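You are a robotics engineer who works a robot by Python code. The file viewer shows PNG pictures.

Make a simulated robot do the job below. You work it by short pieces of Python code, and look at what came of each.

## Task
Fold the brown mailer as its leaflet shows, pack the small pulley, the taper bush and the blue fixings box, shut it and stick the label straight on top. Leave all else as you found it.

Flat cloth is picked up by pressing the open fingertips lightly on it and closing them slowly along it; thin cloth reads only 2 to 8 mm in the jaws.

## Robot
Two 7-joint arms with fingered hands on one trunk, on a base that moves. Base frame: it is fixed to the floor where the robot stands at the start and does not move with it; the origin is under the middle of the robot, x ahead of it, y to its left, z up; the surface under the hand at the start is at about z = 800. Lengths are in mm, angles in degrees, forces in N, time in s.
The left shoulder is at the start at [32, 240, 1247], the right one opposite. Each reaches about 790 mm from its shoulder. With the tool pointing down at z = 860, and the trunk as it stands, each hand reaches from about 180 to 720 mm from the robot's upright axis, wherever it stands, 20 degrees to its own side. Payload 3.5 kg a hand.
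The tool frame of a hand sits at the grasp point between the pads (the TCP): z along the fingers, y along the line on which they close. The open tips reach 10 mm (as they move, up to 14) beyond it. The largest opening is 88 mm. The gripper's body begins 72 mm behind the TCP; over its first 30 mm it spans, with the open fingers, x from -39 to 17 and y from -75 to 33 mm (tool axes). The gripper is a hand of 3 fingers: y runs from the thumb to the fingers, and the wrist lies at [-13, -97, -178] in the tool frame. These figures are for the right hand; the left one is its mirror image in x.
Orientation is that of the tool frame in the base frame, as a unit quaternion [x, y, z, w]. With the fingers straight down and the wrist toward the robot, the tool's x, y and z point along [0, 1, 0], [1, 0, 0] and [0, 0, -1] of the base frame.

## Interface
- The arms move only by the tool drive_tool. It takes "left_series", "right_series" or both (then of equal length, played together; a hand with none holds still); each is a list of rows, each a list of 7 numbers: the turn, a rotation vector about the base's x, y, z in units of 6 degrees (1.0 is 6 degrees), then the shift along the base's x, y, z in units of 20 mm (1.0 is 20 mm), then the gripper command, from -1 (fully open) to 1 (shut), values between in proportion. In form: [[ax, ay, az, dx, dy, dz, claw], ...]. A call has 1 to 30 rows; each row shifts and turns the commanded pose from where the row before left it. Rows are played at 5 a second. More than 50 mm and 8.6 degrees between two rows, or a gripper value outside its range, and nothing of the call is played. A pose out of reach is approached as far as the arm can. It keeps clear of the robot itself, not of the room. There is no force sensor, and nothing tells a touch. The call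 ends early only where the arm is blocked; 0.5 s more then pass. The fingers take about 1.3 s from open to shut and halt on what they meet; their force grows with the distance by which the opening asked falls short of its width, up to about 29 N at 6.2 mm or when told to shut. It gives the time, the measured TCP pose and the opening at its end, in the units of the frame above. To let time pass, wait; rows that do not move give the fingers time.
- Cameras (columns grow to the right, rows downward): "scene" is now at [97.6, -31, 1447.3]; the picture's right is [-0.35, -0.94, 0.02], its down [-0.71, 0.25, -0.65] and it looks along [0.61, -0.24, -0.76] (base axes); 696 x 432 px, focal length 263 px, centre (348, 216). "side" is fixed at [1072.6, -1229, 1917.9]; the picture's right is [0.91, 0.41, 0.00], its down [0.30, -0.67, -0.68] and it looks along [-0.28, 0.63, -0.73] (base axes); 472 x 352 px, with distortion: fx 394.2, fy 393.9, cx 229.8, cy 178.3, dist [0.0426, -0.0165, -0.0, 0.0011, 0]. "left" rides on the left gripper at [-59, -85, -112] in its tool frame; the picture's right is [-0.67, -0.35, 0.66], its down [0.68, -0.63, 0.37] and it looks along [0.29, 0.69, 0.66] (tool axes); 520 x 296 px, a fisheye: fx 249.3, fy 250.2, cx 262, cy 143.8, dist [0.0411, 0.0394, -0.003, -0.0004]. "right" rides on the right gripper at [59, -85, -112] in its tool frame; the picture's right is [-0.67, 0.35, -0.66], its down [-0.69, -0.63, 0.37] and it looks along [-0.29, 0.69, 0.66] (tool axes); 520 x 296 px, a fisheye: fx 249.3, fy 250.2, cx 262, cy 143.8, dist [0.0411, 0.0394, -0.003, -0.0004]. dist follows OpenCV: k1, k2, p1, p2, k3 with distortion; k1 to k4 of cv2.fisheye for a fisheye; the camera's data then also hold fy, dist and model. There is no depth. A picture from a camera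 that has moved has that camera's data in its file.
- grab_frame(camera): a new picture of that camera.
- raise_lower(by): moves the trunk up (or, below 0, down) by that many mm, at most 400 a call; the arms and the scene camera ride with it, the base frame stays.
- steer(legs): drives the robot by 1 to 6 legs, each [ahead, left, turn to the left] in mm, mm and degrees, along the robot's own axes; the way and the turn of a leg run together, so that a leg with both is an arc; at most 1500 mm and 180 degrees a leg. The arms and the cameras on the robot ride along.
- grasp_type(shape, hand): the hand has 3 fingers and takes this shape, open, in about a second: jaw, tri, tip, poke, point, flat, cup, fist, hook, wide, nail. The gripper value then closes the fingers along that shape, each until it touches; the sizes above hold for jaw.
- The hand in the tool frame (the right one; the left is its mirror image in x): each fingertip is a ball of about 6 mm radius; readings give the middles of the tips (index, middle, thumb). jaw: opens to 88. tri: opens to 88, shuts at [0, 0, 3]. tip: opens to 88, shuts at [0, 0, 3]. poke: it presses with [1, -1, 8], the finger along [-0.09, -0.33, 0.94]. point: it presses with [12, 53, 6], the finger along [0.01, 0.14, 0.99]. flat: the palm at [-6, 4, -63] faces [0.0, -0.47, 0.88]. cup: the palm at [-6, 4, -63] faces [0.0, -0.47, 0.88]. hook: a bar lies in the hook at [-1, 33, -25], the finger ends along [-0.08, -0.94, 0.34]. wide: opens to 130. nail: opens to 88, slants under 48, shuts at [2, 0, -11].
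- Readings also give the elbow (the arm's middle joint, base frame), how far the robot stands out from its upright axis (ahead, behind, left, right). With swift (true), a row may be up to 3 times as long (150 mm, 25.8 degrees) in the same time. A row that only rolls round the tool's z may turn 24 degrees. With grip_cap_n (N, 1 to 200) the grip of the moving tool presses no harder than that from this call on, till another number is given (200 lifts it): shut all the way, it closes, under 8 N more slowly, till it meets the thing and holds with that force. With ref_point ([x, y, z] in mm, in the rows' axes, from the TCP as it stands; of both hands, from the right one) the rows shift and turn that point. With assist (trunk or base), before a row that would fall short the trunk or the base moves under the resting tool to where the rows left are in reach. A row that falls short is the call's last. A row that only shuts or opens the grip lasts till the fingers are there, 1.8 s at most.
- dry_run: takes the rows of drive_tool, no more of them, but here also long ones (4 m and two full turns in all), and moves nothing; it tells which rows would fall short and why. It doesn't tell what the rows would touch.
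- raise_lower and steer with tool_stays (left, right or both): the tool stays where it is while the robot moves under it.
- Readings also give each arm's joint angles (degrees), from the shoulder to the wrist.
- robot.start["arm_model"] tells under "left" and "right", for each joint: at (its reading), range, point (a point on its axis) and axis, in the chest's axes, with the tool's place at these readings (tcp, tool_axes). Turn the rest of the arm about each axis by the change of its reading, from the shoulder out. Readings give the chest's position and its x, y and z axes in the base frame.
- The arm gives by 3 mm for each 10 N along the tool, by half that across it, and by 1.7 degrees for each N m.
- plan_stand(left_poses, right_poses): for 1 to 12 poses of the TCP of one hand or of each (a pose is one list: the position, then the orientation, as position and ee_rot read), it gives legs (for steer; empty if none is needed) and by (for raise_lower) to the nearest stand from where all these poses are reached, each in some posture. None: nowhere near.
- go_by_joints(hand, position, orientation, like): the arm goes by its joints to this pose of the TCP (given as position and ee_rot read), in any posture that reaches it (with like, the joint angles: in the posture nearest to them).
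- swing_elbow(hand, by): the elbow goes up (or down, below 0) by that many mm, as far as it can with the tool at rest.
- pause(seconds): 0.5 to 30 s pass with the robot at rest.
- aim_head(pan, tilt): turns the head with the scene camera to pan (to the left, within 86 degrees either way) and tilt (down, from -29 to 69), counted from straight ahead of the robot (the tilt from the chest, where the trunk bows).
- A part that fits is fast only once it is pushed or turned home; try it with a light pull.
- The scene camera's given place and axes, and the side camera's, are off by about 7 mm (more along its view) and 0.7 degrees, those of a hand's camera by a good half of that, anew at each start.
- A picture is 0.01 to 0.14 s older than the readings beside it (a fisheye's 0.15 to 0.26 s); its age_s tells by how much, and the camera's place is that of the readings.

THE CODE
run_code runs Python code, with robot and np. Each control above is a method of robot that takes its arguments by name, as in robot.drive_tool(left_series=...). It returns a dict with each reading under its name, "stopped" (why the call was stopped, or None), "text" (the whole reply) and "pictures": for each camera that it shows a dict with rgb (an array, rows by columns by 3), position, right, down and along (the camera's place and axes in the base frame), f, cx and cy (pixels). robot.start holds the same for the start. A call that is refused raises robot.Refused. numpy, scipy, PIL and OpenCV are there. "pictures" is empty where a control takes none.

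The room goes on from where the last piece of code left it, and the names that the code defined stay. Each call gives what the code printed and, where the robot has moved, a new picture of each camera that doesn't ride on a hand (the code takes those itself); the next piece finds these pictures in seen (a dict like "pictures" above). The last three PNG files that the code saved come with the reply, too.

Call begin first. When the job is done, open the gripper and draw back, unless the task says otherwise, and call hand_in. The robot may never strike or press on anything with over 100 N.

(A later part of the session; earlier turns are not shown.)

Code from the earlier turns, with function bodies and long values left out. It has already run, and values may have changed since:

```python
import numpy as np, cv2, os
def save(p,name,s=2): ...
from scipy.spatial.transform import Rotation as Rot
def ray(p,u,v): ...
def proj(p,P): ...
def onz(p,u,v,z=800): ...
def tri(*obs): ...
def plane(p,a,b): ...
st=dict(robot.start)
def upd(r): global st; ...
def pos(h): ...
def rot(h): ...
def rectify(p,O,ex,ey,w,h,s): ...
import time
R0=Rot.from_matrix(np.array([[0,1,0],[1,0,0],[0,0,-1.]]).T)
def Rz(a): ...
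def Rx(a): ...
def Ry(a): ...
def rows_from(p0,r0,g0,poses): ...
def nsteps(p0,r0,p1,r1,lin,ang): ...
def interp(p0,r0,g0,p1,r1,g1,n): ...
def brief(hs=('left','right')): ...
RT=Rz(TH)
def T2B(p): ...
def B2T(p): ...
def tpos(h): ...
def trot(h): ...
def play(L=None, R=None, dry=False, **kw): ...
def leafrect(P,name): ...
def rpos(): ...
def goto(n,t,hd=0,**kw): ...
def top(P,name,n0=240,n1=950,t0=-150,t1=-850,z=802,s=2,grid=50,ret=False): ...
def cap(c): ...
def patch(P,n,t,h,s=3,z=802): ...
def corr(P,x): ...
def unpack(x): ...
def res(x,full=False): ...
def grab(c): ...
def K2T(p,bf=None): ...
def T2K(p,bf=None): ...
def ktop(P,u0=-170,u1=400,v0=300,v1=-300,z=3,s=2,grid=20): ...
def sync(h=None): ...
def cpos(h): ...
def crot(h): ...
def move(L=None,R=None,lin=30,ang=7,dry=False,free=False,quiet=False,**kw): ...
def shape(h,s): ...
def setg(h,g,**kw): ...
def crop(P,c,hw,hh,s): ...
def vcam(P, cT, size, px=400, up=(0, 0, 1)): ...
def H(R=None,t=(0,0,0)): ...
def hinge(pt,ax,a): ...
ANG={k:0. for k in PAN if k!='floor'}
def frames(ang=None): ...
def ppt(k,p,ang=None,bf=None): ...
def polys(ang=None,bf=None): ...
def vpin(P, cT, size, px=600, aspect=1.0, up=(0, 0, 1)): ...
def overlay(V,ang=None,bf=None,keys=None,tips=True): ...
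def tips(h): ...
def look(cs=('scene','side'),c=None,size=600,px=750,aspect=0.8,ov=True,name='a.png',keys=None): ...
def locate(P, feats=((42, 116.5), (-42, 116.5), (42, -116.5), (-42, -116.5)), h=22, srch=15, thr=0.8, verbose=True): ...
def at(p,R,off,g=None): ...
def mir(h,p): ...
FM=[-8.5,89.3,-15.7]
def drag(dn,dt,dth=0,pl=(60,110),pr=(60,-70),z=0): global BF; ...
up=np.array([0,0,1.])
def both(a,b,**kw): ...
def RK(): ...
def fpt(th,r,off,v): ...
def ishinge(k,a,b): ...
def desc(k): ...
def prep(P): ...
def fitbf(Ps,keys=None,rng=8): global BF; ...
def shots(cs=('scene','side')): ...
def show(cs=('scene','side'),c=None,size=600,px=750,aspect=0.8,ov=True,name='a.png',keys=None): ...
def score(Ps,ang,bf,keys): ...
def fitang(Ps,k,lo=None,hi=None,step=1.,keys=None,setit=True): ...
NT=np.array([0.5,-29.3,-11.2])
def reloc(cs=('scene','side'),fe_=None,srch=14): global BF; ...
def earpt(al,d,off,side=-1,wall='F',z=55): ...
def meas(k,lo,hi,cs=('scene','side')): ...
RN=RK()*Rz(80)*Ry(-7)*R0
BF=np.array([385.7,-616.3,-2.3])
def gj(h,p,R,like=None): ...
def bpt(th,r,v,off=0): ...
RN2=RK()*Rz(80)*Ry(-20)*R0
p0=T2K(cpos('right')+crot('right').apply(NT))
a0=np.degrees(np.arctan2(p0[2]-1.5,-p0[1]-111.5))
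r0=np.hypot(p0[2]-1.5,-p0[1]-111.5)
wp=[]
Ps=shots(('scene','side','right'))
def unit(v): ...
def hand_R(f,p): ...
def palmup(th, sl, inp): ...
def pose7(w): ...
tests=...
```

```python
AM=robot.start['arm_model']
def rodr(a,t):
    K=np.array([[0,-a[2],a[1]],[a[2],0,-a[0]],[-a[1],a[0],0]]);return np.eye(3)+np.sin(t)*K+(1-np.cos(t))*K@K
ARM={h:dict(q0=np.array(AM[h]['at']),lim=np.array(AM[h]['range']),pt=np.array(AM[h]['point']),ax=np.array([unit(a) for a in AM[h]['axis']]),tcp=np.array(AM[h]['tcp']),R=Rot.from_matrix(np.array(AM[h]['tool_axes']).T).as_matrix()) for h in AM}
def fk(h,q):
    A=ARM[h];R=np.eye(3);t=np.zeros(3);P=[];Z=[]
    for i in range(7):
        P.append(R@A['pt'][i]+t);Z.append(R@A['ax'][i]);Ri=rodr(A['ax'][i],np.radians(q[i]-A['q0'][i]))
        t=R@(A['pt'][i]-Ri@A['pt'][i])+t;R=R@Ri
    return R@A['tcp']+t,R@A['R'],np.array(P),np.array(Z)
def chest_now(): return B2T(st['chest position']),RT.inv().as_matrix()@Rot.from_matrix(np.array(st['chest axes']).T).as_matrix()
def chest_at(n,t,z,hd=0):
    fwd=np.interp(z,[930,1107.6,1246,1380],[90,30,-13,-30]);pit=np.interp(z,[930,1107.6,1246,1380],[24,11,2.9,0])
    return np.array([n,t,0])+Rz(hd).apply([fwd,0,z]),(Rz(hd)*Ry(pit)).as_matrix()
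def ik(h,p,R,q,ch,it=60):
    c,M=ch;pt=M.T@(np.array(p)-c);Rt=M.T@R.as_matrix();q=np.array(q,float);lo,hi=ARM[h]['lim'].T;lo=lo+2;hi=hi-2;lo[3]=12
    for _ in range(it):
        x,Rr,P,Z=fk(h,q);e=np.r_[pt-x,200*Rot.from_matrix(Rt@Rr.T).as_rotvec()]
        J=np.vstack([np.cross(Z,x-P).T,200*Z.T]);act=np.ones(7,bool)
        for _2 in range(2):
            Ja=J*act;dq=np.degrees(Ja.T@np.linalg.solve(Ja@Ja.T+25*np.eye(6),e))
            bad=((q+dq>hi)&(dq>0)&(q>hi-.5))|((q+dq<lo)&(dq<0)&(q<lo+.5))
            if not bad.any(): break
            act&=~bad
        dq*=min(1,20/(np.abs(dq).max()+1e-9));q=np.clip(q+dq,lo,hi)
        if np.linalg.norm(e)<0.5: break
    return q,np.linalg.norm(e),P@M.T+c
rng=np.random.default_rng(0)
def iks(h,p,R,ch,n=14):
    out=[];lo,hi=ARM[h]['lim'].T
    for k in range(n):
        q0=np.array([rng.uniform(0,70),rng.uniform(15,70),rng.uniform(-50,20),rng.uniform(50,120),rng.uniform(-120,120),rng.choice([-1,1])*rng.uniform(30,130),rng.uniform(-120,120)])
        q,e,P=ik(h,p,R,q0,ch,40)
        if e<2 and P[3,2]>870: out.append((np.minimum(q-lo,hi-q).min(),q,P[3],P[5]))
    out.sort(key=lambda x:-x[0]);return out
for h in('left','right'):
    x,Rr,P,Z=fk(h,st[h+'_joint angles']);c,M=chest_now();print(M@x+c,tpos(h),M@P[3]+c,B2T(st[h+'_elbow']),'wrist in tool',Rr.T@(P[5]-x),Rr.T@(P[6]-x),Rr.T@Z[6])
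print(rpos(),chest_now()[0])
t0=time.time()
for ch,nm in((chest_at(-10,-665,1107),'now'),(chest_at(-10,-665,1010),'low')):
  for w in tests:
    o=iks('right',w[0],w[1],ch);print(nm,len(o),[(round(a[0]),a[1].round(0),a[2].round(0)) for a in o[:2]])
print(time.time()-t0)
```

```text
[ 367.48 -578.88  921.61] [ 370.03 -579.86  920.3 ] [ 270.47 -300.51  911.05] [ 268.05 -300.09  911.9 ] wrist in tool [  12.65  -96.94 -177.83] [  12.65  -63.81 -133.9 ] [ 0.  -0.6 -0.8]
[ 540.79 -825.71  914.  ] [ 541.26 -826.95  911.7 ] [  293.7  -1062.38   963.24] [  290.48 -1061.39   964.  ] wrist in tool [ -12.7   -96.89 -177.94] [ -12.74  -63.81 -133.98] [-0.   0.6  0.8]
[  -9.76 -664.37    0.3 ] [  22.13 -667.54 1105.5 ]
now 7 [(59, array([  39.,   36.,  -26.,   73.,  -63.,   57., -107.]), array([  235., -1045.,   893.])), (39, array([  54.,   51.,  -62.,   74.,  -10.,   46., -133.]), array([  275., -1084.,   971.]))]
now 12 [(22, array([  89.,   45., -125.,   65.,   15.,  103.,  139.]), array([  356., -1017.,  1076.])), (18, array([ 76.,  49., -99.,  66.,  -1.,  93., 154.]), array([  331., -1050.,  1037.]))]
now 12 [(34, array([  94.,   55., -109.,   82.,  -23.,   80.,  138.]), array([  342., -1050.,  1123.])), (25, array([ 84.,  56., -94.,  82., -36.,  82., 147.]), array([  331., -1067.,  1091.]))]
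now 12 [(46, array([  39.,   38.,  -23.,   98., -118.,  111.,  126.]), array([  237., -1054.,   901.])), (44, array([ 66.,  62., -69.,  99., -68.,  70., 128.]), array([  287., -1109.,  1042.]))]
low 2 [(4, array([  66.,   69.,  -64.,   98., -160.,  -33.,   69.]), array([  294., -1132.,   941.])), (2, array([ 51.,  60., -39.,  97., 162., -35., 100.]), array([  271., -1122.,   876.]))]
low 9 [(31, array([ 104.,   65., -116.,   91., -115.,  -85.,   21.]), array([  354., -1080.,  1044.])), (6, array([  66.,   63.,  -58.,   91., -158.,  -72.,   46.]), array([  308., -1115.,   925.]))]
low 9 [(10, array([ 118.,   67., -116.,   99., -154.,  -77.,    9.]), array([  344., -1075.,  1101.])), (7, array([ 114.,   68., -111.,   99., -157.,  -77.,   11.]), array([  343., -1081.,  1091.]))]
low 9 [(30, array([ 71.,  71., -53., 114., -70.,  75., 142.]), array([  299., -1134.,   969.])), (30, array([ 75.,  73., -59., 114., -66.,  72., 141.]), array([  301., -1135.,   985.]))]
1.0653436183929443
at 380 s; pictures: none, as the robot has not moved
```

```python
def dense(wps,lin=25,ang=8):
    out=[(np.array(wps[0][0],float),wps[0][1],0)]
    for w in wps[1:]:
        p0,r0,_=out[-1];out+=interp(p0,r0,0,np.array(w[0],float),w[1],0,nsteps(p0,r0,w[0],w[1],lin,ang))
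    return out
def track(h,wps,ch,n=14,top=3,seeds=None,pr=True):
    D=dense(wps);res=[];lo,hi=ARM[h]['lim'].T
    for q in (seeds if seeds is not None else [a[1] for a in iks(h,D[0][0],D[0][1],ch,n)]):
        q0=q.copy();mm=999;ez=9999;ok=True;el=[]
        for i,(p,R,_) in enumerate(D):
            q,e,P=ik(h,p,R,q,ch,15)
            if e>3: ok=False;break
            mm=min(mm,np.minimum(q-lo,hi-q).min());el.append(P[3])
        el=np.array(el) if el else np.zeros((1,3))
        res.append((ok,mm if ok else i-len(D),q0.round(0),q.round(0),el.min(0).round(0),el.max(0).round(0)))
    res.sort(key=lambda x:(-x[0],-x[1]))
    if pr:
        for r_ in res[:top]: print(r_[0],round(r_[1]),'q0',r_[2],'q1',r_[3],'elb',r_[4],r_[5])
    return res
Bsave=BF.copy()
for hd in (-45,-60):
    BF=np.array([450,-600,hd*1.0])
    path=[at(bpt(0,110,-200,-12),palmup(0,25,0),FM),at(bpt(10,100,-100,8),palmup(10,22,0),FM),at(bpt(45,70,-90,8),palmup(45,0,-10),FM),at(bpt(90,62,-80,8),palmup(90,-10,-25),FM),at(bpt(140,62,-80,8),palmup(140,-20,-10),FM)]
    for z in (1180,1110):
        print(hd,z);track('right',path,chest_at(-80,-640,z),top=2)
BF=Bsave
```

```text
-45 1180
True 28 q0 [  5.  21.  10.  90. 123. -63. 111.] q1 [ 15.  12.  -7. 106.  84. -93.  28.] elb [ -12. -989.  887.] [  85. -927.  909.]
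True 23 q0 [  8.  10.  22.  90. 115. -77. 118.] q1 [  14.    1.    2.  106.   82. -105.   27.] elb [   1. -940.  881.] [  85. -881.  900.]
-45 1110
True 14 q0 [   4.   54.  -10.  107.  -42.   29. -104.] q1 [  40.   59.  -45.  121. -119.   46. -155.] elb [   -3. -1119.   861.] [  145. -1042.   971.]
True 13 q0 [  3.  49.  -5. 106. -56.  33. -95.] q1 [  36.   56.  -40.  121. -121.   51. -158.] elb [   -9. -1103.   850.] [  136. -1028.   952.]
-60 1180
True 26 q0 [-15.  13.   6. 112. 109. -41. 107.] q1 [  8.  17. -21. 118.  60. -73.  47.] elb [-123. -972.  875.] [  15. -900.  895.]
True 26 q0 [-15.  26.  -4. 112. 120. -25.  95.] q1 [ 11.  26. -27. 118.  58. -66.  53.] elb [ -121. -1010.   879.] [  27. -932.  917.]
-60 1110
True 10 q0 [-16.  38.  -3. 128.  97. -13. 123.] q1 [ 63.  65. -79. 134.  29. -43. 121.] elb [ -112. -1139.   830.] [  199. -1006.  1055.]
True 10 q0 [-16.  44.  -7. 128. 105.  -6. 114.] q1 [ 65.  65. -82. 134.  27. -42. 123.] elb [ -103. -1139.   884.] [  203. -1086.  1058.]
at 380 s; pictures: none, as the robot has not moved
```

```python
upd(robot.raise_lower(by=80));goto(-85,-640);sync();print(chest_now()[0],st['chest axes'][0])
upd(robot.aim_head(pan=0,tilt=52))
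move(R=[(K2T([-60,-400,200]),Rz(20)*R0)],L=[(K2T([-82,30,150]),RK()*R0,-0.2)],free=True)
fe=[(280,179),(370,100),(370,-100),(73,275),(-73,-275),(-73,275),(73,-275),(138,194),(138,-194)]
reloc()
Ps=shots(('scene','side'));print(fitang(Ps,'F',70,100))
uF=lambda z: -79-(z-1.5)/np.tan(np.radians(ANG['F']))
move(L=[(K2T([uF(55),30,110]),RK()*Ry(ANG['F']-90)*R0,-0.2),(K2T([uF(55),30,57]),)],free=True)
setg('left',1,grip_cap_n=20);print(st['left_width'],st['left_fingertips'])
look(('scene','left'),c=K2T([-79,30,50]),size=[500,200],px=600)
```

```text
robot [ -90.13 -642.43    0.2 ]
[ -85.75 -642.04 1190.1 ] [0.9539, 0.284, -0.0968]
left at [ 301.7 -588.3  951.3] err [ 1.  -1.1  1.3] rot 0.3 w 52.5 elb [ 236. -292. 1115.]
right at [  321.4 -1016.8  1002. ] err [-2.9  0.3  2. ] rot 0.3 w 0.0 elb [  -22. -1185.  1222.]
loc [array([ 386.07, -617.74,    0.32]), array([ 383.94, -615.68,    0.44])]
F: 85(45) 100(-10)
left at [ 300.9 -588.4  856. ] err [-0.2 -1.2 -1. ] rot 0.3 w 52.5 elb [ 207. -291. 1055.]
0.0 [[-5.0, 2.4, 3.8], [9.0, 2.2, 2.9], [0.3, -8.4, 1.4]]
at 391 s; pictures: scene, side, a.png
```

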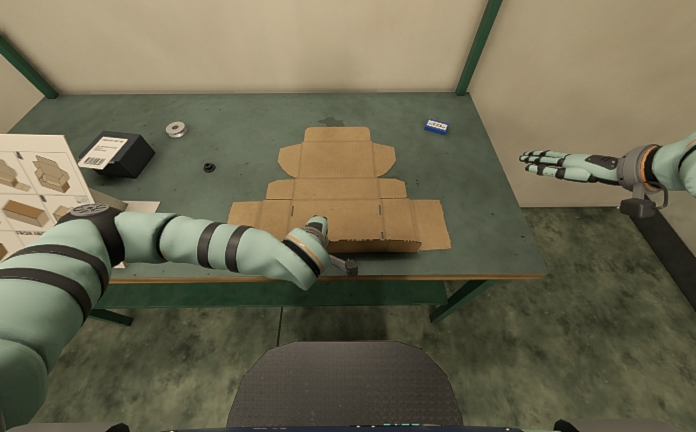

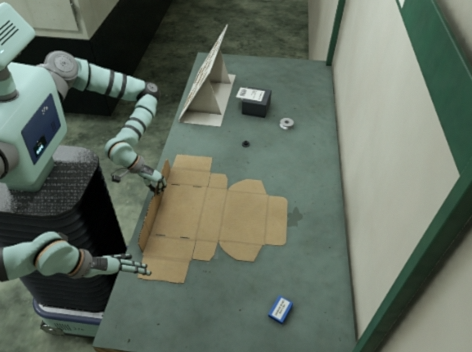

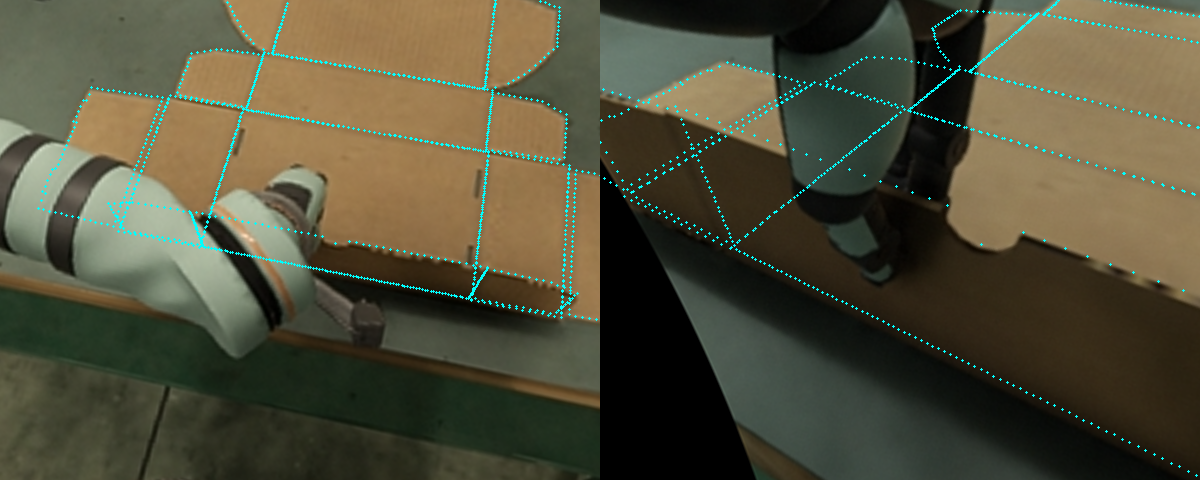

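```python
def carry(h,N,lift=1,n=None,**kw):
    global BF
    pk=T2K(cpos(h));rk=RK().inv()*crot(h);B0=BF.copy();N=np.array(N,float)
    n=n or int(max(4,abs(N[2]-B0[2])/2.5,np.linalg.norm((N-B0)[:2])/10))
    wp=[(K2T(pk+[0,0,lift*(i<n)],B0+(N-B0)*i/n),Rz((B0+(N-B0)*i/n)[2])*rk) for i in range(1,n+1)]
    move(**{('L' if h=='left' else 'R'):wp},**kw);BF=N
carry('left',[445,-605,-45])
look(size=750)
```

```text
left at [ 407.9 -524.5  856.2] err [ 1.2  0.4 -0.4] rot 0.4 w 0.0 elb [ 214. -230. 1181.]
at 395 s; pictures: scene, side, a.png
```

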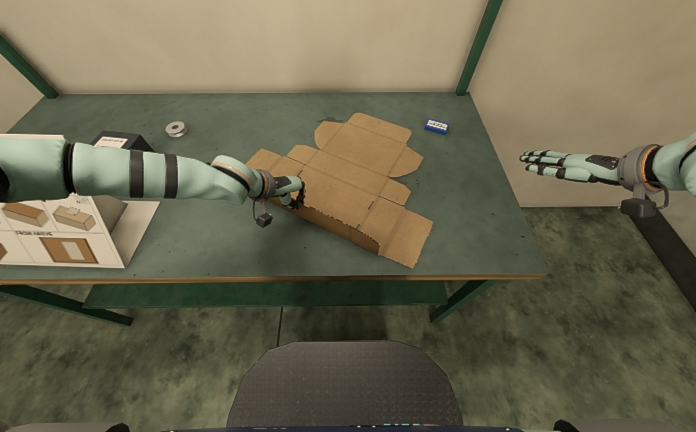

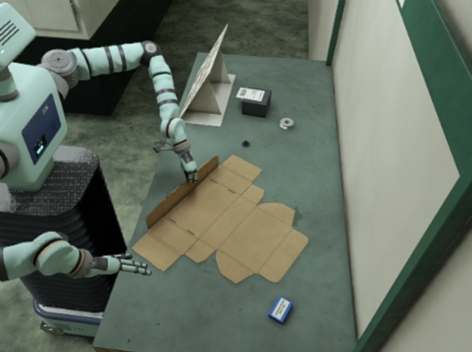

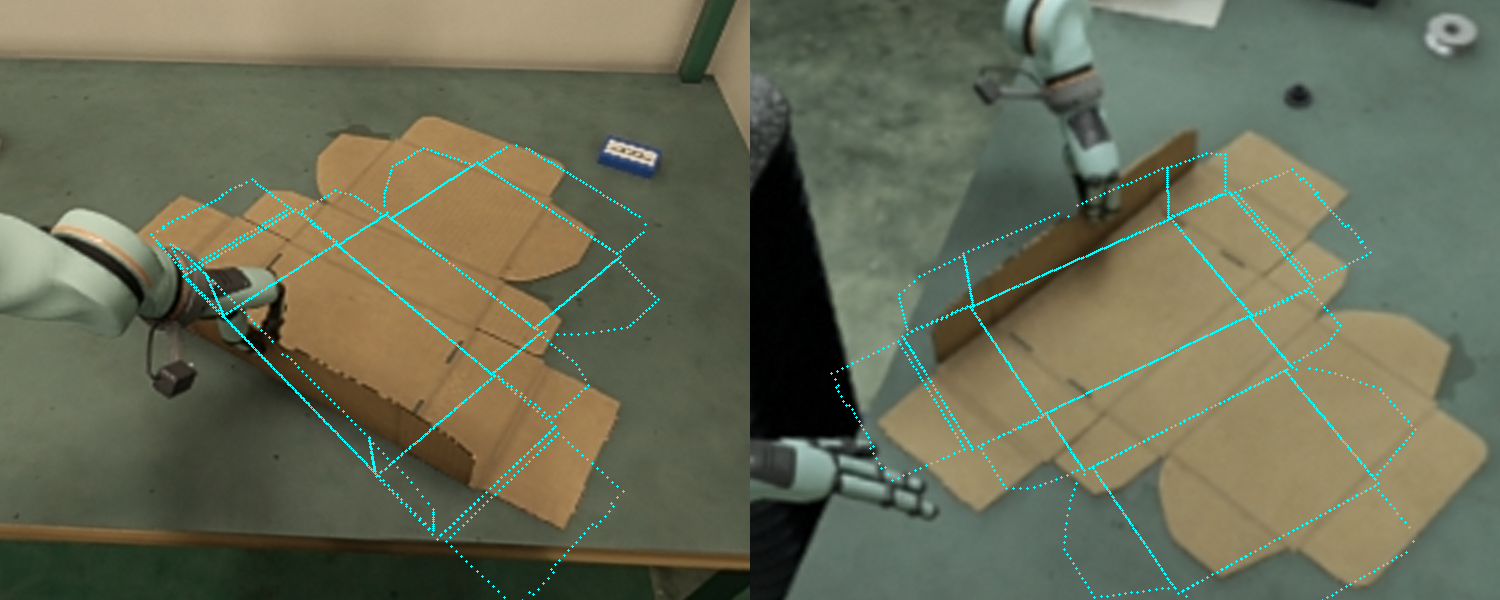

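```python
BF=np.array([464,-593.5,-31.]);reloc(srch=20)
move(L=[(cpos('left')+[0,0,1],Rz(-14)*crot('left'))],ang=2)
move(L=[(cpos('left')-[0,0,1],Rz(12)*crot('left'))],ang=3)
pk=tpos('left');BF=np.r_[(pk-Rz(-44).apply([-84,30,0]))[:2],-44];reloc(srch=30)
Ps=shots();print(fitang(Ps,'F',60,110),T2K(tpos('left')))
show(size=750)
```

```text
loc [array([ 460.45, -586.47,  -28.99]), array([ 460.47, -586.1 ,  -29.15])]
left at [ 406.4 -524.1  857.2] err [-0.3  0.7 -0.4] rot 0.1 w 0.0 elb [ 235. -263. 1234.]
left at [ 406.8 -524.   855.4] err [ 0.1  0.8 -1.2] rot 0.3 w 0.0 elb [ 212. -226. 1183.]
loc [array([ 443.36, -597.27,  -42.54]), array([ 442.87, -596.96,  -42.79])]
F: 91(51) 73(1) [-76.26  29.11  55.4 ]
at 398 s; pictures: scene, side, a.png
```

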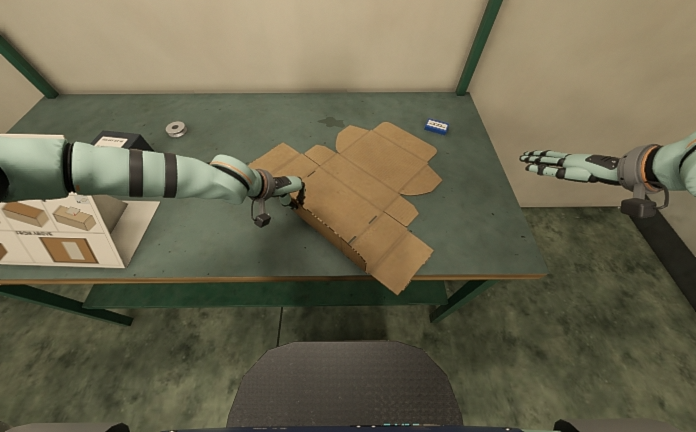

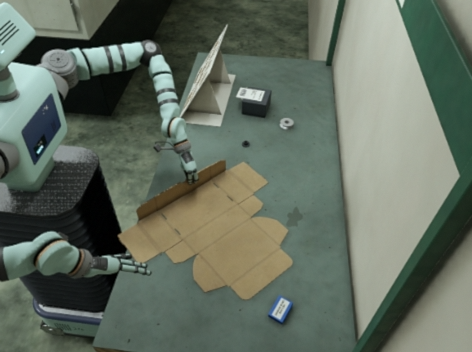

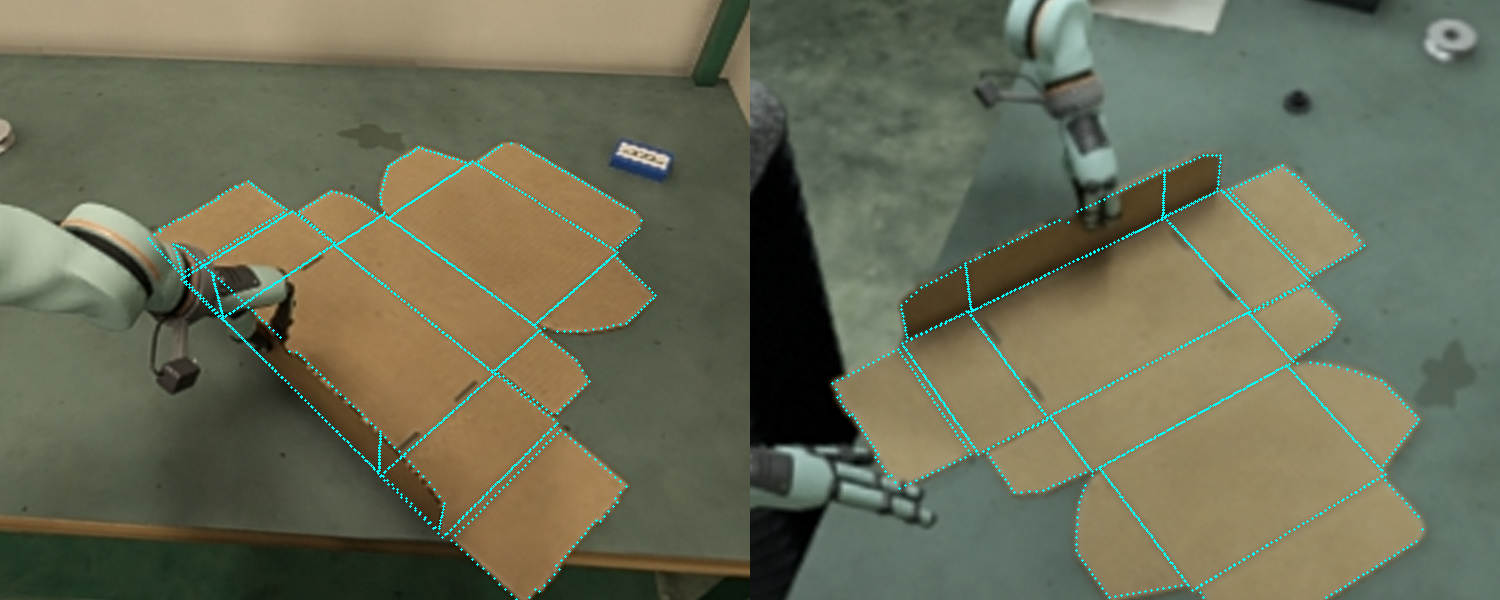

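```python
w0=at(K2T([180,-225,110]),palmup(0,27,0),FM)
path=[w0,at(K2T([180,-225,16]),palmup(0,27,0),FM),at(K2T([180,-120,16]),palmup(0,27,0),FM),at(bpt(20,100,-100,8),palmup(20,15,0),FM),at(bpt(55,90,-90,8),palmup(55,0,-10),FM),at(bpt(90,62,-80,8),palmup(90,-10,-25),FM),at(bpt(140,62,-80,8),palmup(140,-20,-10),FM)]
res_=track('right',path,chest_now(),n=24,top=4);print(st['right_joint angles'])
move(R=[(K2T([150,-330,200]),palmup(90,0,-25)),w0],dry=True,lin=100,ang=20)
```

```text
True 20 q0 [  3.  51.  -7. 103. 140. -37. 107.] q1 [ 18.  26. -20. 100.  88. -75.  24.] elb [  -23. -1114.   917.] [  96. -968.  999.]
True 3 q0 [  5.  61. -17. 103. 161. -29.  88.] q1 [ 24.  37. -32. 100.  91. -60.  25.] elb [  -11. -1140.   931.] [ 109. -999. 1037.]
True 2 q0 [  71.   82. -115.  105.   57.   57.  170.] q1 [  72.   56. -104.  102.   17.    5.  103.] elb [  114. -1146.  1076.] [  222. -1047.  1212.]
True 2 q0 [  71.   83. -114.  105.   57.   56.  170.] q1 [  72.   56. -104.  102.   16.    5.  103.] elb [  113. -1146.  1076.] [  221. -1048.  1211.]
[-8.0, 95.9, 7.0, 122.2, 96.8, -52.9, 29.2]
every row is in reach
right fingertips at the last pose, as now bent (base frame): [[667.0, -746.0, 914.0], [653.0, -732.0, 910.0], [673.0, -788.0, 933.0]]
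at 398 s; pictures: scene, side
```

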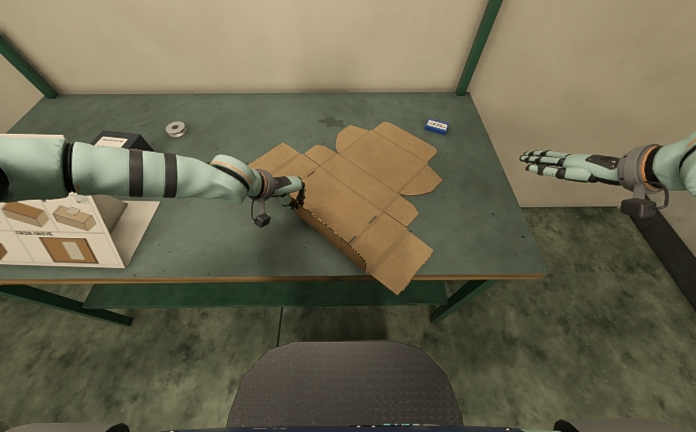

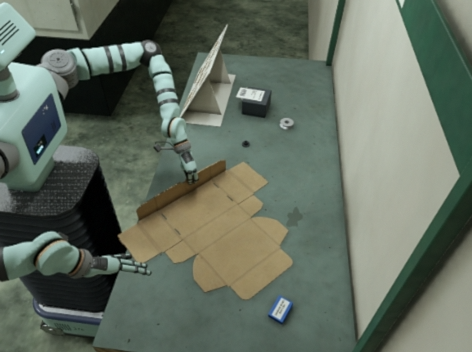

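```python
move(R=[(K2T([150,-330,200]),palmup(90,0,-25)),w0],free=True)
print(st['right_joint angles'],st['right_fingertips'])
move(R=[at(K2T([180,-225,25]),palmup(0,27,0),FM)],free=True,lin=20)
print(st['right_joint angles'],T2K(tips('right')))
move(R=path[1:],dry=True,lin=60,ang=15)
look(('side','right'),c=K2T([180,-250,30]),size=[450,400],px=600,ov=False)
```

```text
right at [ 405.4 -916.8  993.7] err [-0.5 -1.1 -0.2] rot 0.3 w 0.0 elb [  -23. -1119.  1007.]
[2.9, 52.7, -8.9, 103.4, 143.4, -35.4, 104.5] [[10.5, 83.1, -21.0], [-8.8, 89.3, -16.6], [33.0, 47.1, -40.3]]
right at [ 404.1 -915.6  907. ] err [-1.8  0.1 -1.9] rot 0.3 w 0.0 elb [  -22. -1076.   951.]
[2.6, 39.9, -6.9, 91.1, 142.4, -46.9, 97.3] [[ 197.23 -233.71   25.59]
 [ 177.9  -226.71   22.8 ]
 [ 219.89 -269.28   45.48]]
every row is in reach
right fingertips at the last pose, as now bent (base frame): [[576.0, -536.0, 863.0], [590.0, -538.0, 848.0], [548.0, -559.0, 892.0]]
at 406 s; pictures: scene, side, a.png
```

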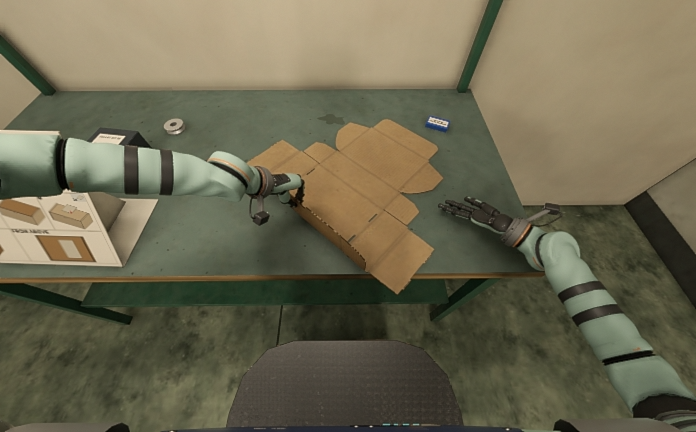

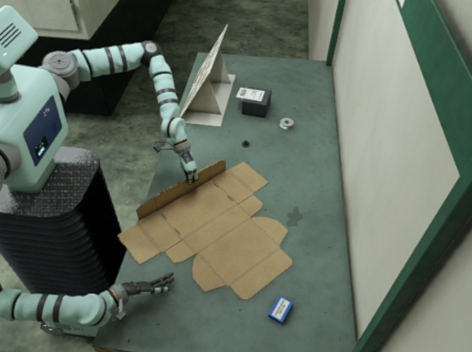

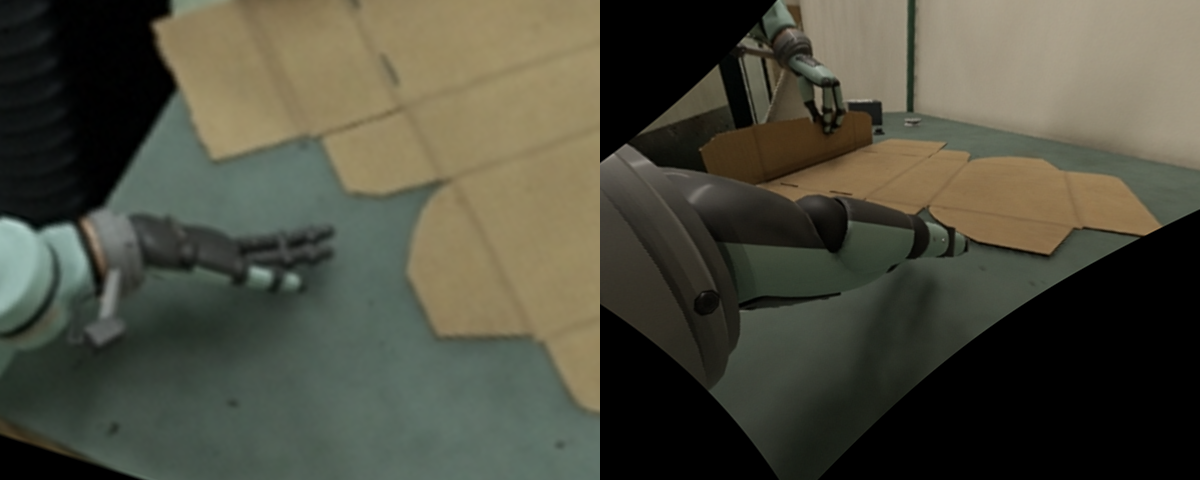

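```python
L0=(cpos('left'),crot('left'))
def tiltpose(a):
    piv=K2T([381,0,0]);Rr=RK()*Ry(a)*RK().inv();return (piv+Rr.apply(L0[0]-piv),Rr*L0[1])
move(L=[tiltpose(a) for a in np.linspace(0,11,8)[1:]],R=[at(K2T([180,-215,13]),palmup(0,27,0),FM)],lin=15)
look(('side','right'),c=K2T([180,-150,30]),size=[550,300],px=700,ov=False)
```

```text
left at [ 421.1 -537.5  942.7] err [ 0.2  0.4 -0.1] rot 0.3 w 0.0 elb [ 232. -275. 1284.]
right at [ 412.8 -909.   895.5] err [ 0.1 -0.7 -1.4] rot 0.2 w 0.0 elb [  -17. -1063.   946.]
at 408 s; pictures: scene, side, a.png
```

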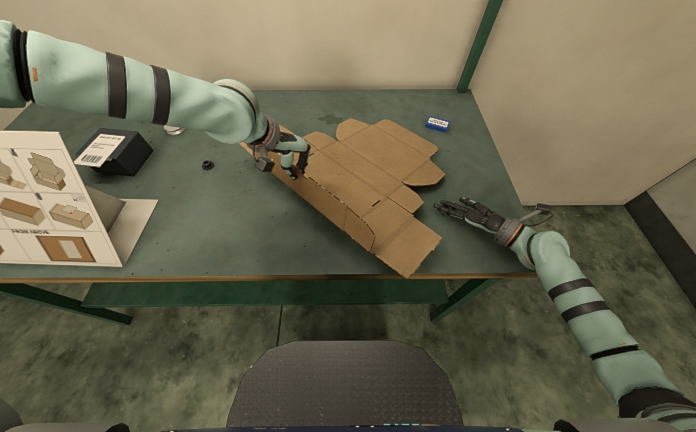

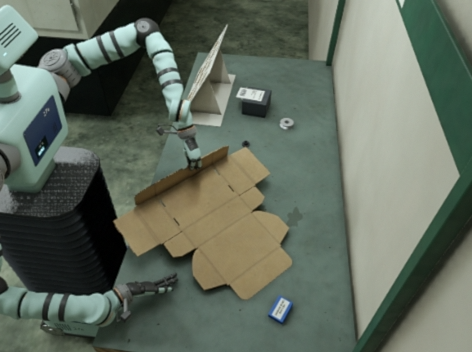

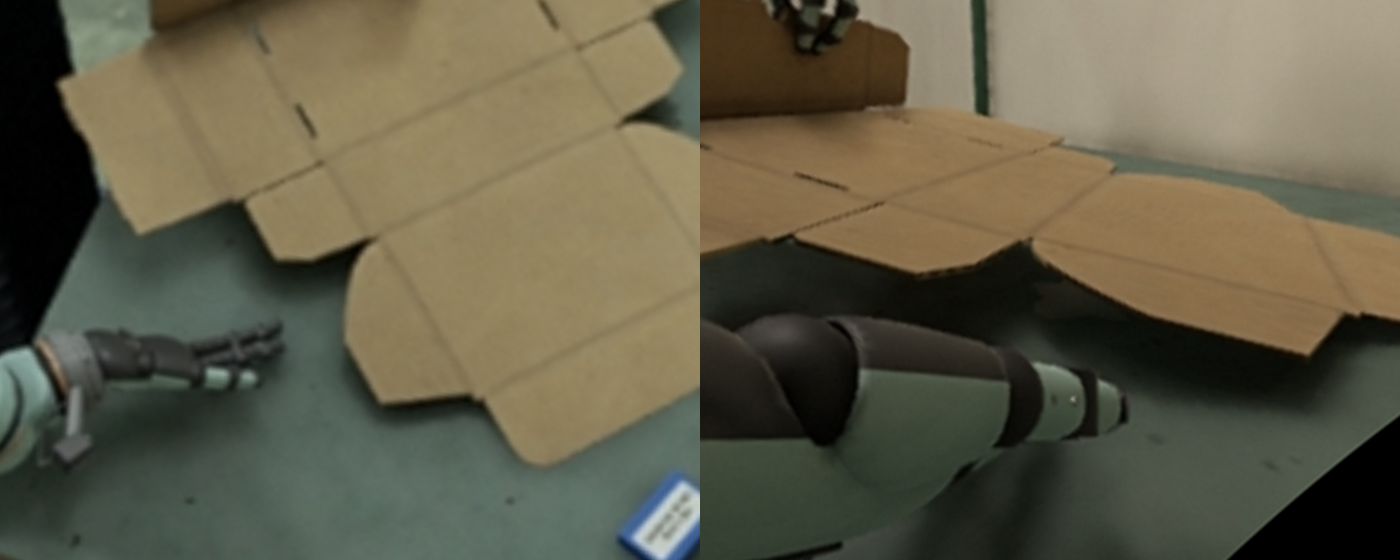

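```python
move(R=[at(K2T([178,-115,12]),palmup(0,24,0),FM)],lin=12)
move(L=[tiltpose(a) for a in np.linspace(11,0.2,8)[1:]],lin=15)
setg('left',-0.2);print(st['left_width'])
look(('side','right'),c=K2T([150,-130,30]),size=[550,300],px=700,ov=True)
```

```text
right at [ 475.6 -837.2  896.3] err [-0.4 -0.6  2.4] rot 0.2 w 0.0 elb [   48. -1013.   929.]
left at [ 405.4 -525.   857.3] err [-1.4 -0.  -0.9] rot 0.4 w 0.0 elb [ 218. -228. 1187.]
51.2
at 415 s; pictures: scene, side, a.png
```

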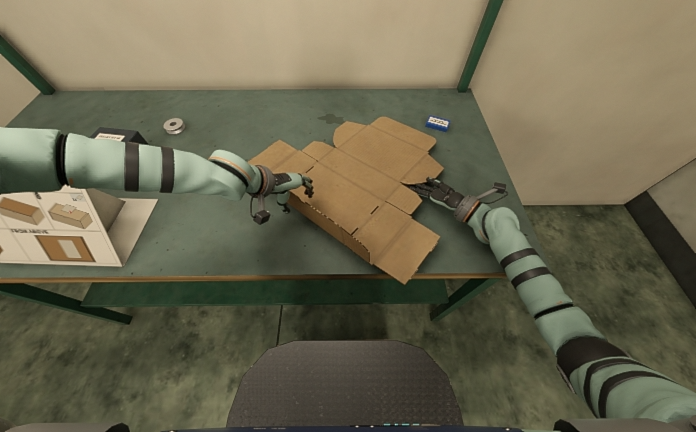

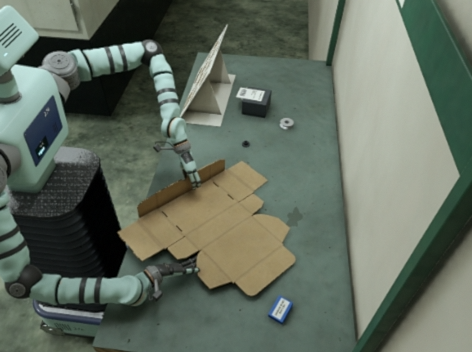

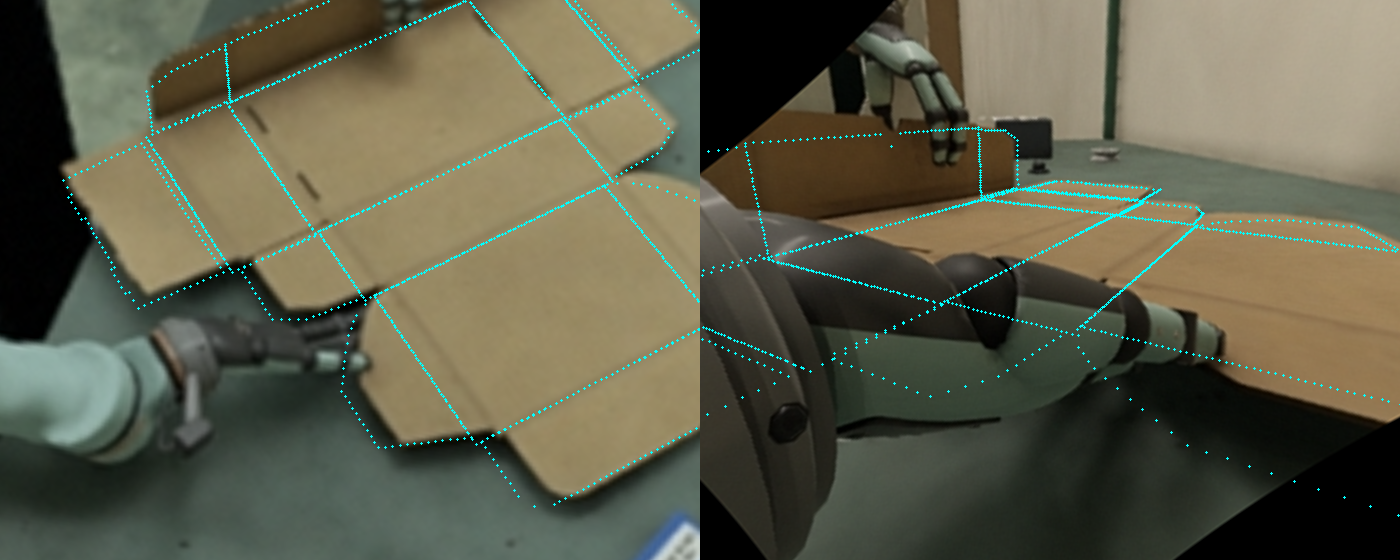

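```python
move(R=[at(K2T([178,-123,13]),palmup(0,24,0),FM)],lin=8,quiet=True)
RHL=RK()*Rz(-10)*Ry(5)*R0
move(L=[(cpos('left')+up*60,),(K2T([15,-30,130]),RHL,0.0),(K2T([15,-30,45]),RHL)],free=True)
move(L=[(K2T([15,-30,8]),)],lin=8)
fe=[(73,275),(-73,-275),(-73,275),(73,-275),(42,116.5),(42,-116.5),(-42,-116.5)]
reloc(srch=20)
Ps=shots(('scene','side','right'));print(fitang(Ps[:2],'B',0,30),fitang(Ps[:2],'lid',-10,20),fitang(Ps[:2],'wR',-10,40),T2K(tips('right')))
show(('scene','right'),c=K2T([180,-140,30]),size=[250,200],px=700,ov=True)
```

```text
left at [ 433.6 -628.2  846.8] err [-0.2  1.2  1.8] rot 0.3 w 44.0 elb [ 270. -368. 1218.]
left at [ 435.  -630.7  815.7] err [ 1.1 -1.4  7.7] rot 0.7 w 43.6 elb [ 273. -378. 1193.]
loc [array([ 455.46, -604.74,  -42.98]), array([ 453.03, -603.77,  -42.78])]
B: 9(208) lid: 0(153) 20(-40) wR: 5(36) 26(-13) [[ 184.81 -137.61   12.88]
 [ 165.15 -127.56    9.86]
 [ 208.16 -169.26   33.31]]
at 419 s; pictures: scene, side, a.png
```

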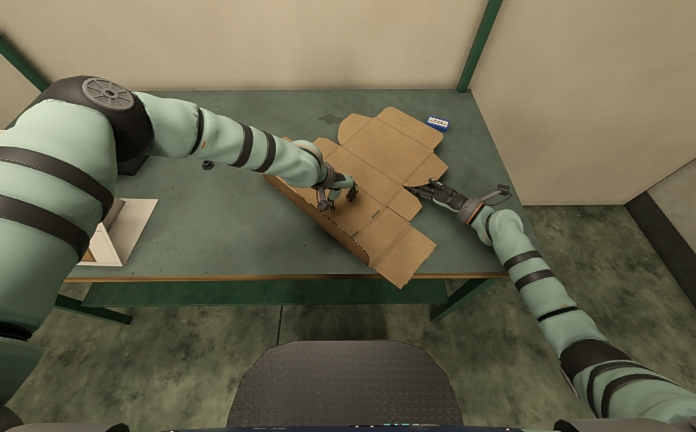

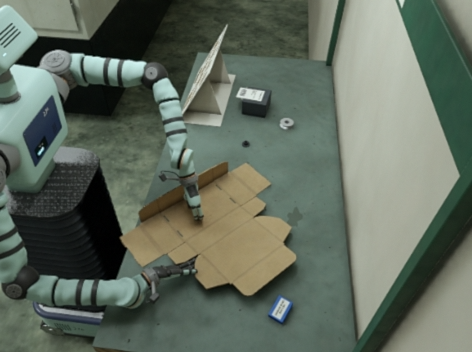

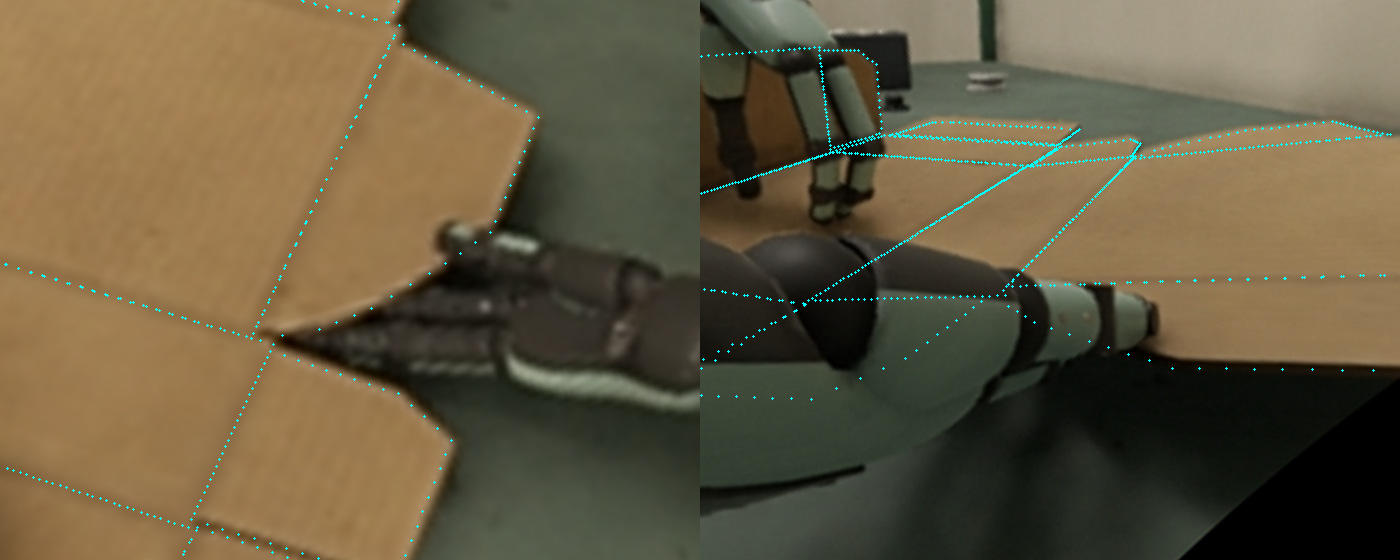

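```python
R1=(cpos('right'),crot('right'));TH1=9
def swing(base,piv,axisK,a):
    Rr=Rot.from_rotvec(np.radians(a)*RK().apply(axisK));piv=K2T(piv);return (piv+Rr.apply(base[0]-piv),Rr*base[1])
move(R=[swing(R1,[79,0,1.5],[0,-1,0],a-TH1) for a in range(12,46,3)],lin=12)
reloc(srch=15)
Ps=shots(('scene','side','right'));print(fitang(Ps[:2],'B',30,60,keys=['B','eBL']),fitang(Ps[:2],'lid',-10,20),fitang(Ps[:2],'wR',-10,40),fitang(Ps[:2],'eBR',-10,40))
show(('scene','side'),c=K2T([130,-60,60]),size=500,px=700,ov=True)
```

```text
right at [ 414.3 -795.1  931.6] err [-2.7 -2.4 -1.4] rot 0.4 w 0.0 elb [    2. -1016.   913.]
loc [array([ 455.2 , -605.01,  -43.06]), array([ 453.34, -604.13,  -42.86])]
B: 43(11) 57(3) lid: 0(66) 16(-14) wR: 9(25) 23(-4) eBR: -6(10) 16(3)
at 422 s; pictures: scene, side, a.png
```

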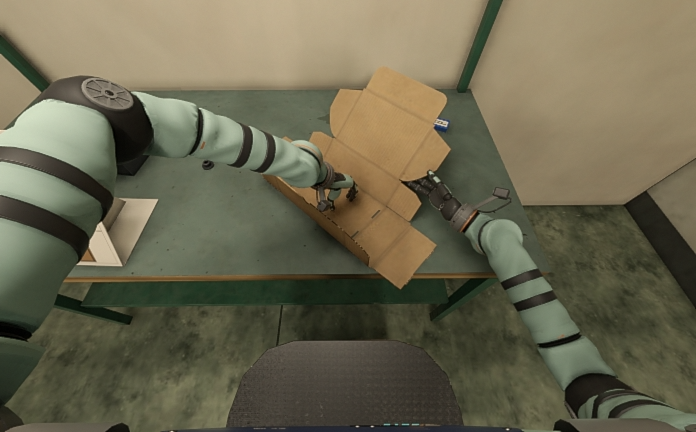

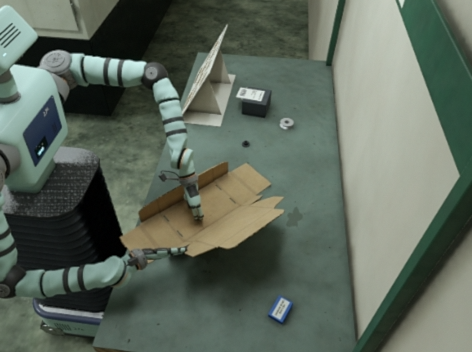

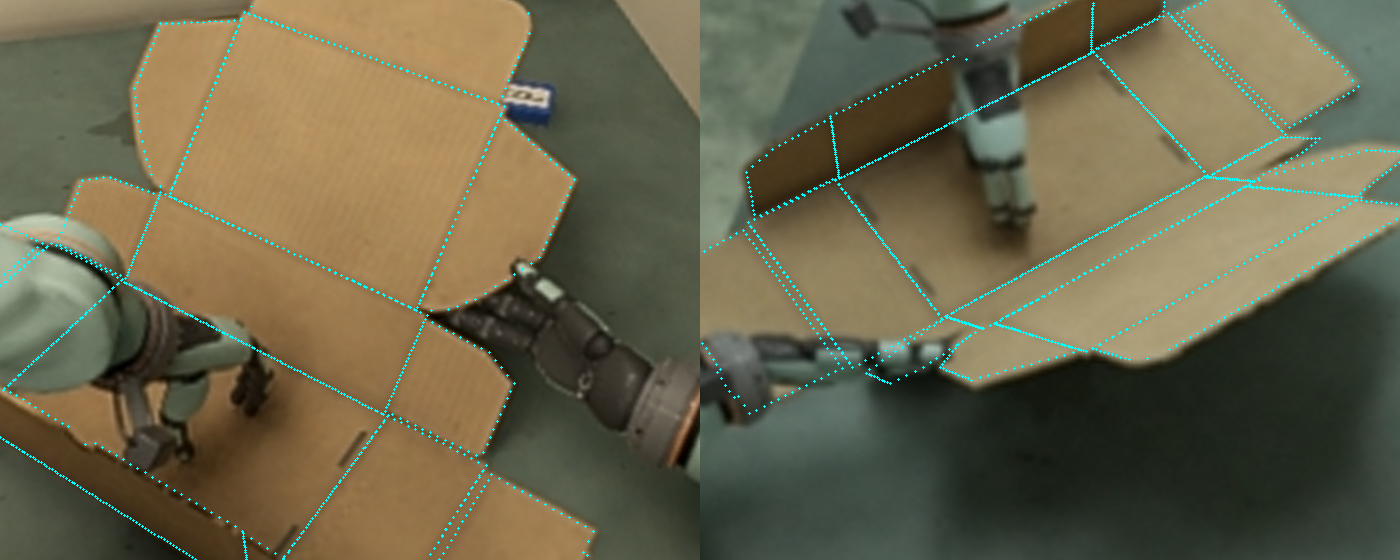

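```python
ANG['eBR']=0
move(R=[swing(R1,[79,0,1.5],[0,-1,0],a-TH1) for a in range(48,103,3)],lin=12)
reloc(srch=15)
Ps=shots(('scene','side'));print(fitang(Ps,'B',80,110),fitang(Ps,'lid',-10,20),fitang(Ps,'wR',-10,40),fitang(Ps,'eBR',-10,40))
wp=[swing(R1,[79,0,1.5],[0,-1,0],a-TH1) for a in range(98,61,-4)]
move(R=wp,lin=12)
Ps=shots(('scene','side'));print(fitang(Ps,'B',50,80),fitang(Ps,'lid',-10,20),fitang(Ps,'wR',-10,40))
show(('scene','side'),c=K2T([100,-30,100]),size=600,px=700,ov=True)
```

```text
right at [ 329.7 -713.3  892. ] err [ 0.6 -2.6  0.4] rot 0.9 w 80.6 elb [ -73. -940.  890.]
loc [array([ 454.88, -601.86,  -43.87]), array([ 453.26, -599.8 ,  -43.75])]
B: 97(137) 81(-23) lid: 0(109) 16(0) wR: 4(18) 14(2) eBR: 7(15) -5(11)
right at [ 389.3 -766.6  935.4] err [ 1.4 -3.4 -2.4] rot 0.6 w 80.6 elb [  -19. -1000.   908.]
B: 59(171) lid: 1(94) -10(-9) wR: -5(16) 2(14)
at 429 s; pictures: scene, side, a.png
```

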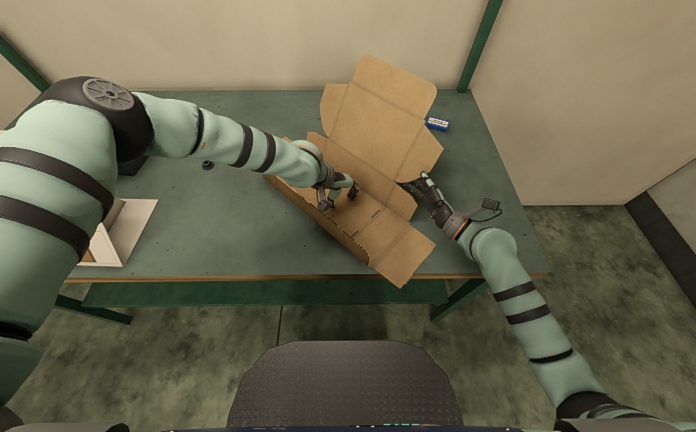

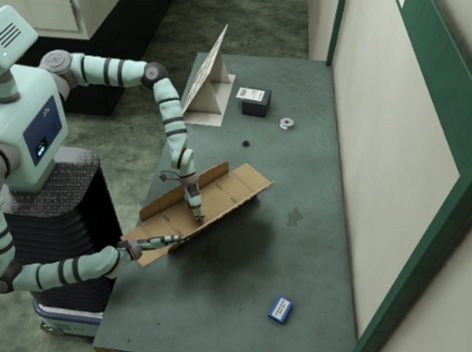

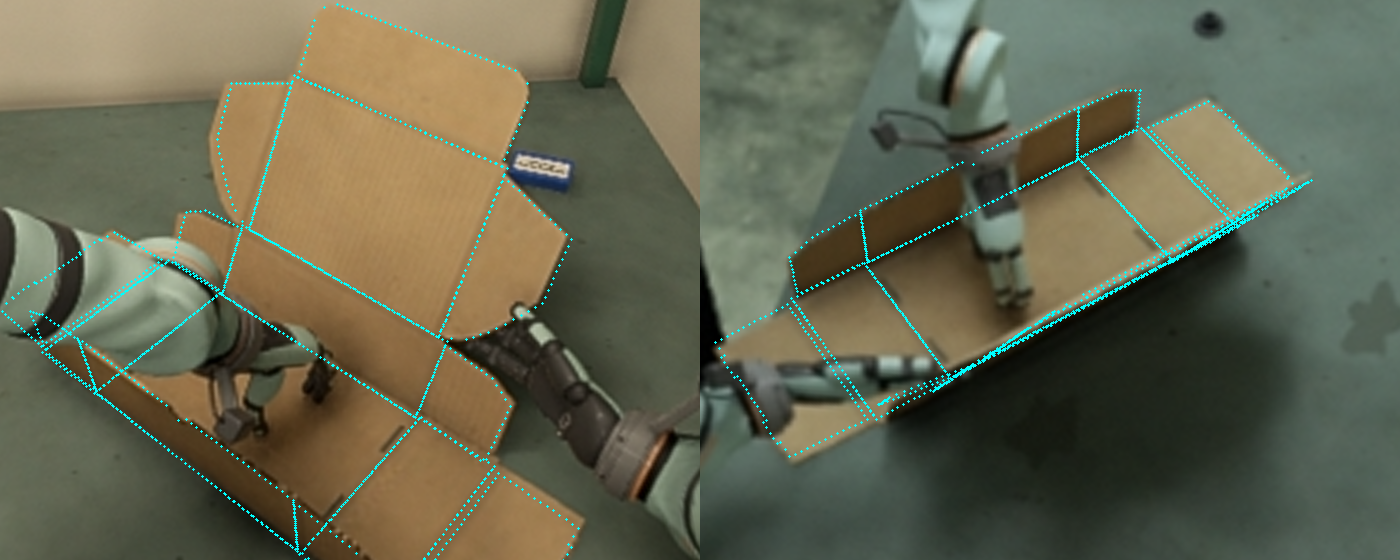

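```python
f=crot('right').apply(unit([0,0.86,0.51]))
p,Rr=swing(R1,[79,0,1.5],[0,-1,0],57-TH1)
move(R=[(p,Rr),(p-f*90,Rr)],lin=10)
Ps=shots(('scene','side'));print(fitang(Ps,'B',35,80),fitang(Ps,'lid',-10,20),fitang(Ps,'wR',-15,40),fitang(Ps,'wL',-20,40),fitang(Ps,'eBL',-20,20),fitang(Ps,'eBR',-20,20),fitang(Ps,'tuck',-20,20))
show(('scene','side'),c=K2T([100,-30,100]),size=600,px=700,ov=True)
```

```text
right at [ 318.5 -809.4  958.9] err [-0.7  1.8 -2.9] rot 1.2 w 0.1 elb [  -90. -1032.   928.]
B: 43(41) 55(25) lid: 1(27) 16(2) wR: 40(2) 29(2) wL: 3(2) 40(1) eBL: -3(1) -14(1) eBR: 20(8) 11(1) tuck: -20(1) -10(1)
at 432 s; pictures: scene, side, a.png
```

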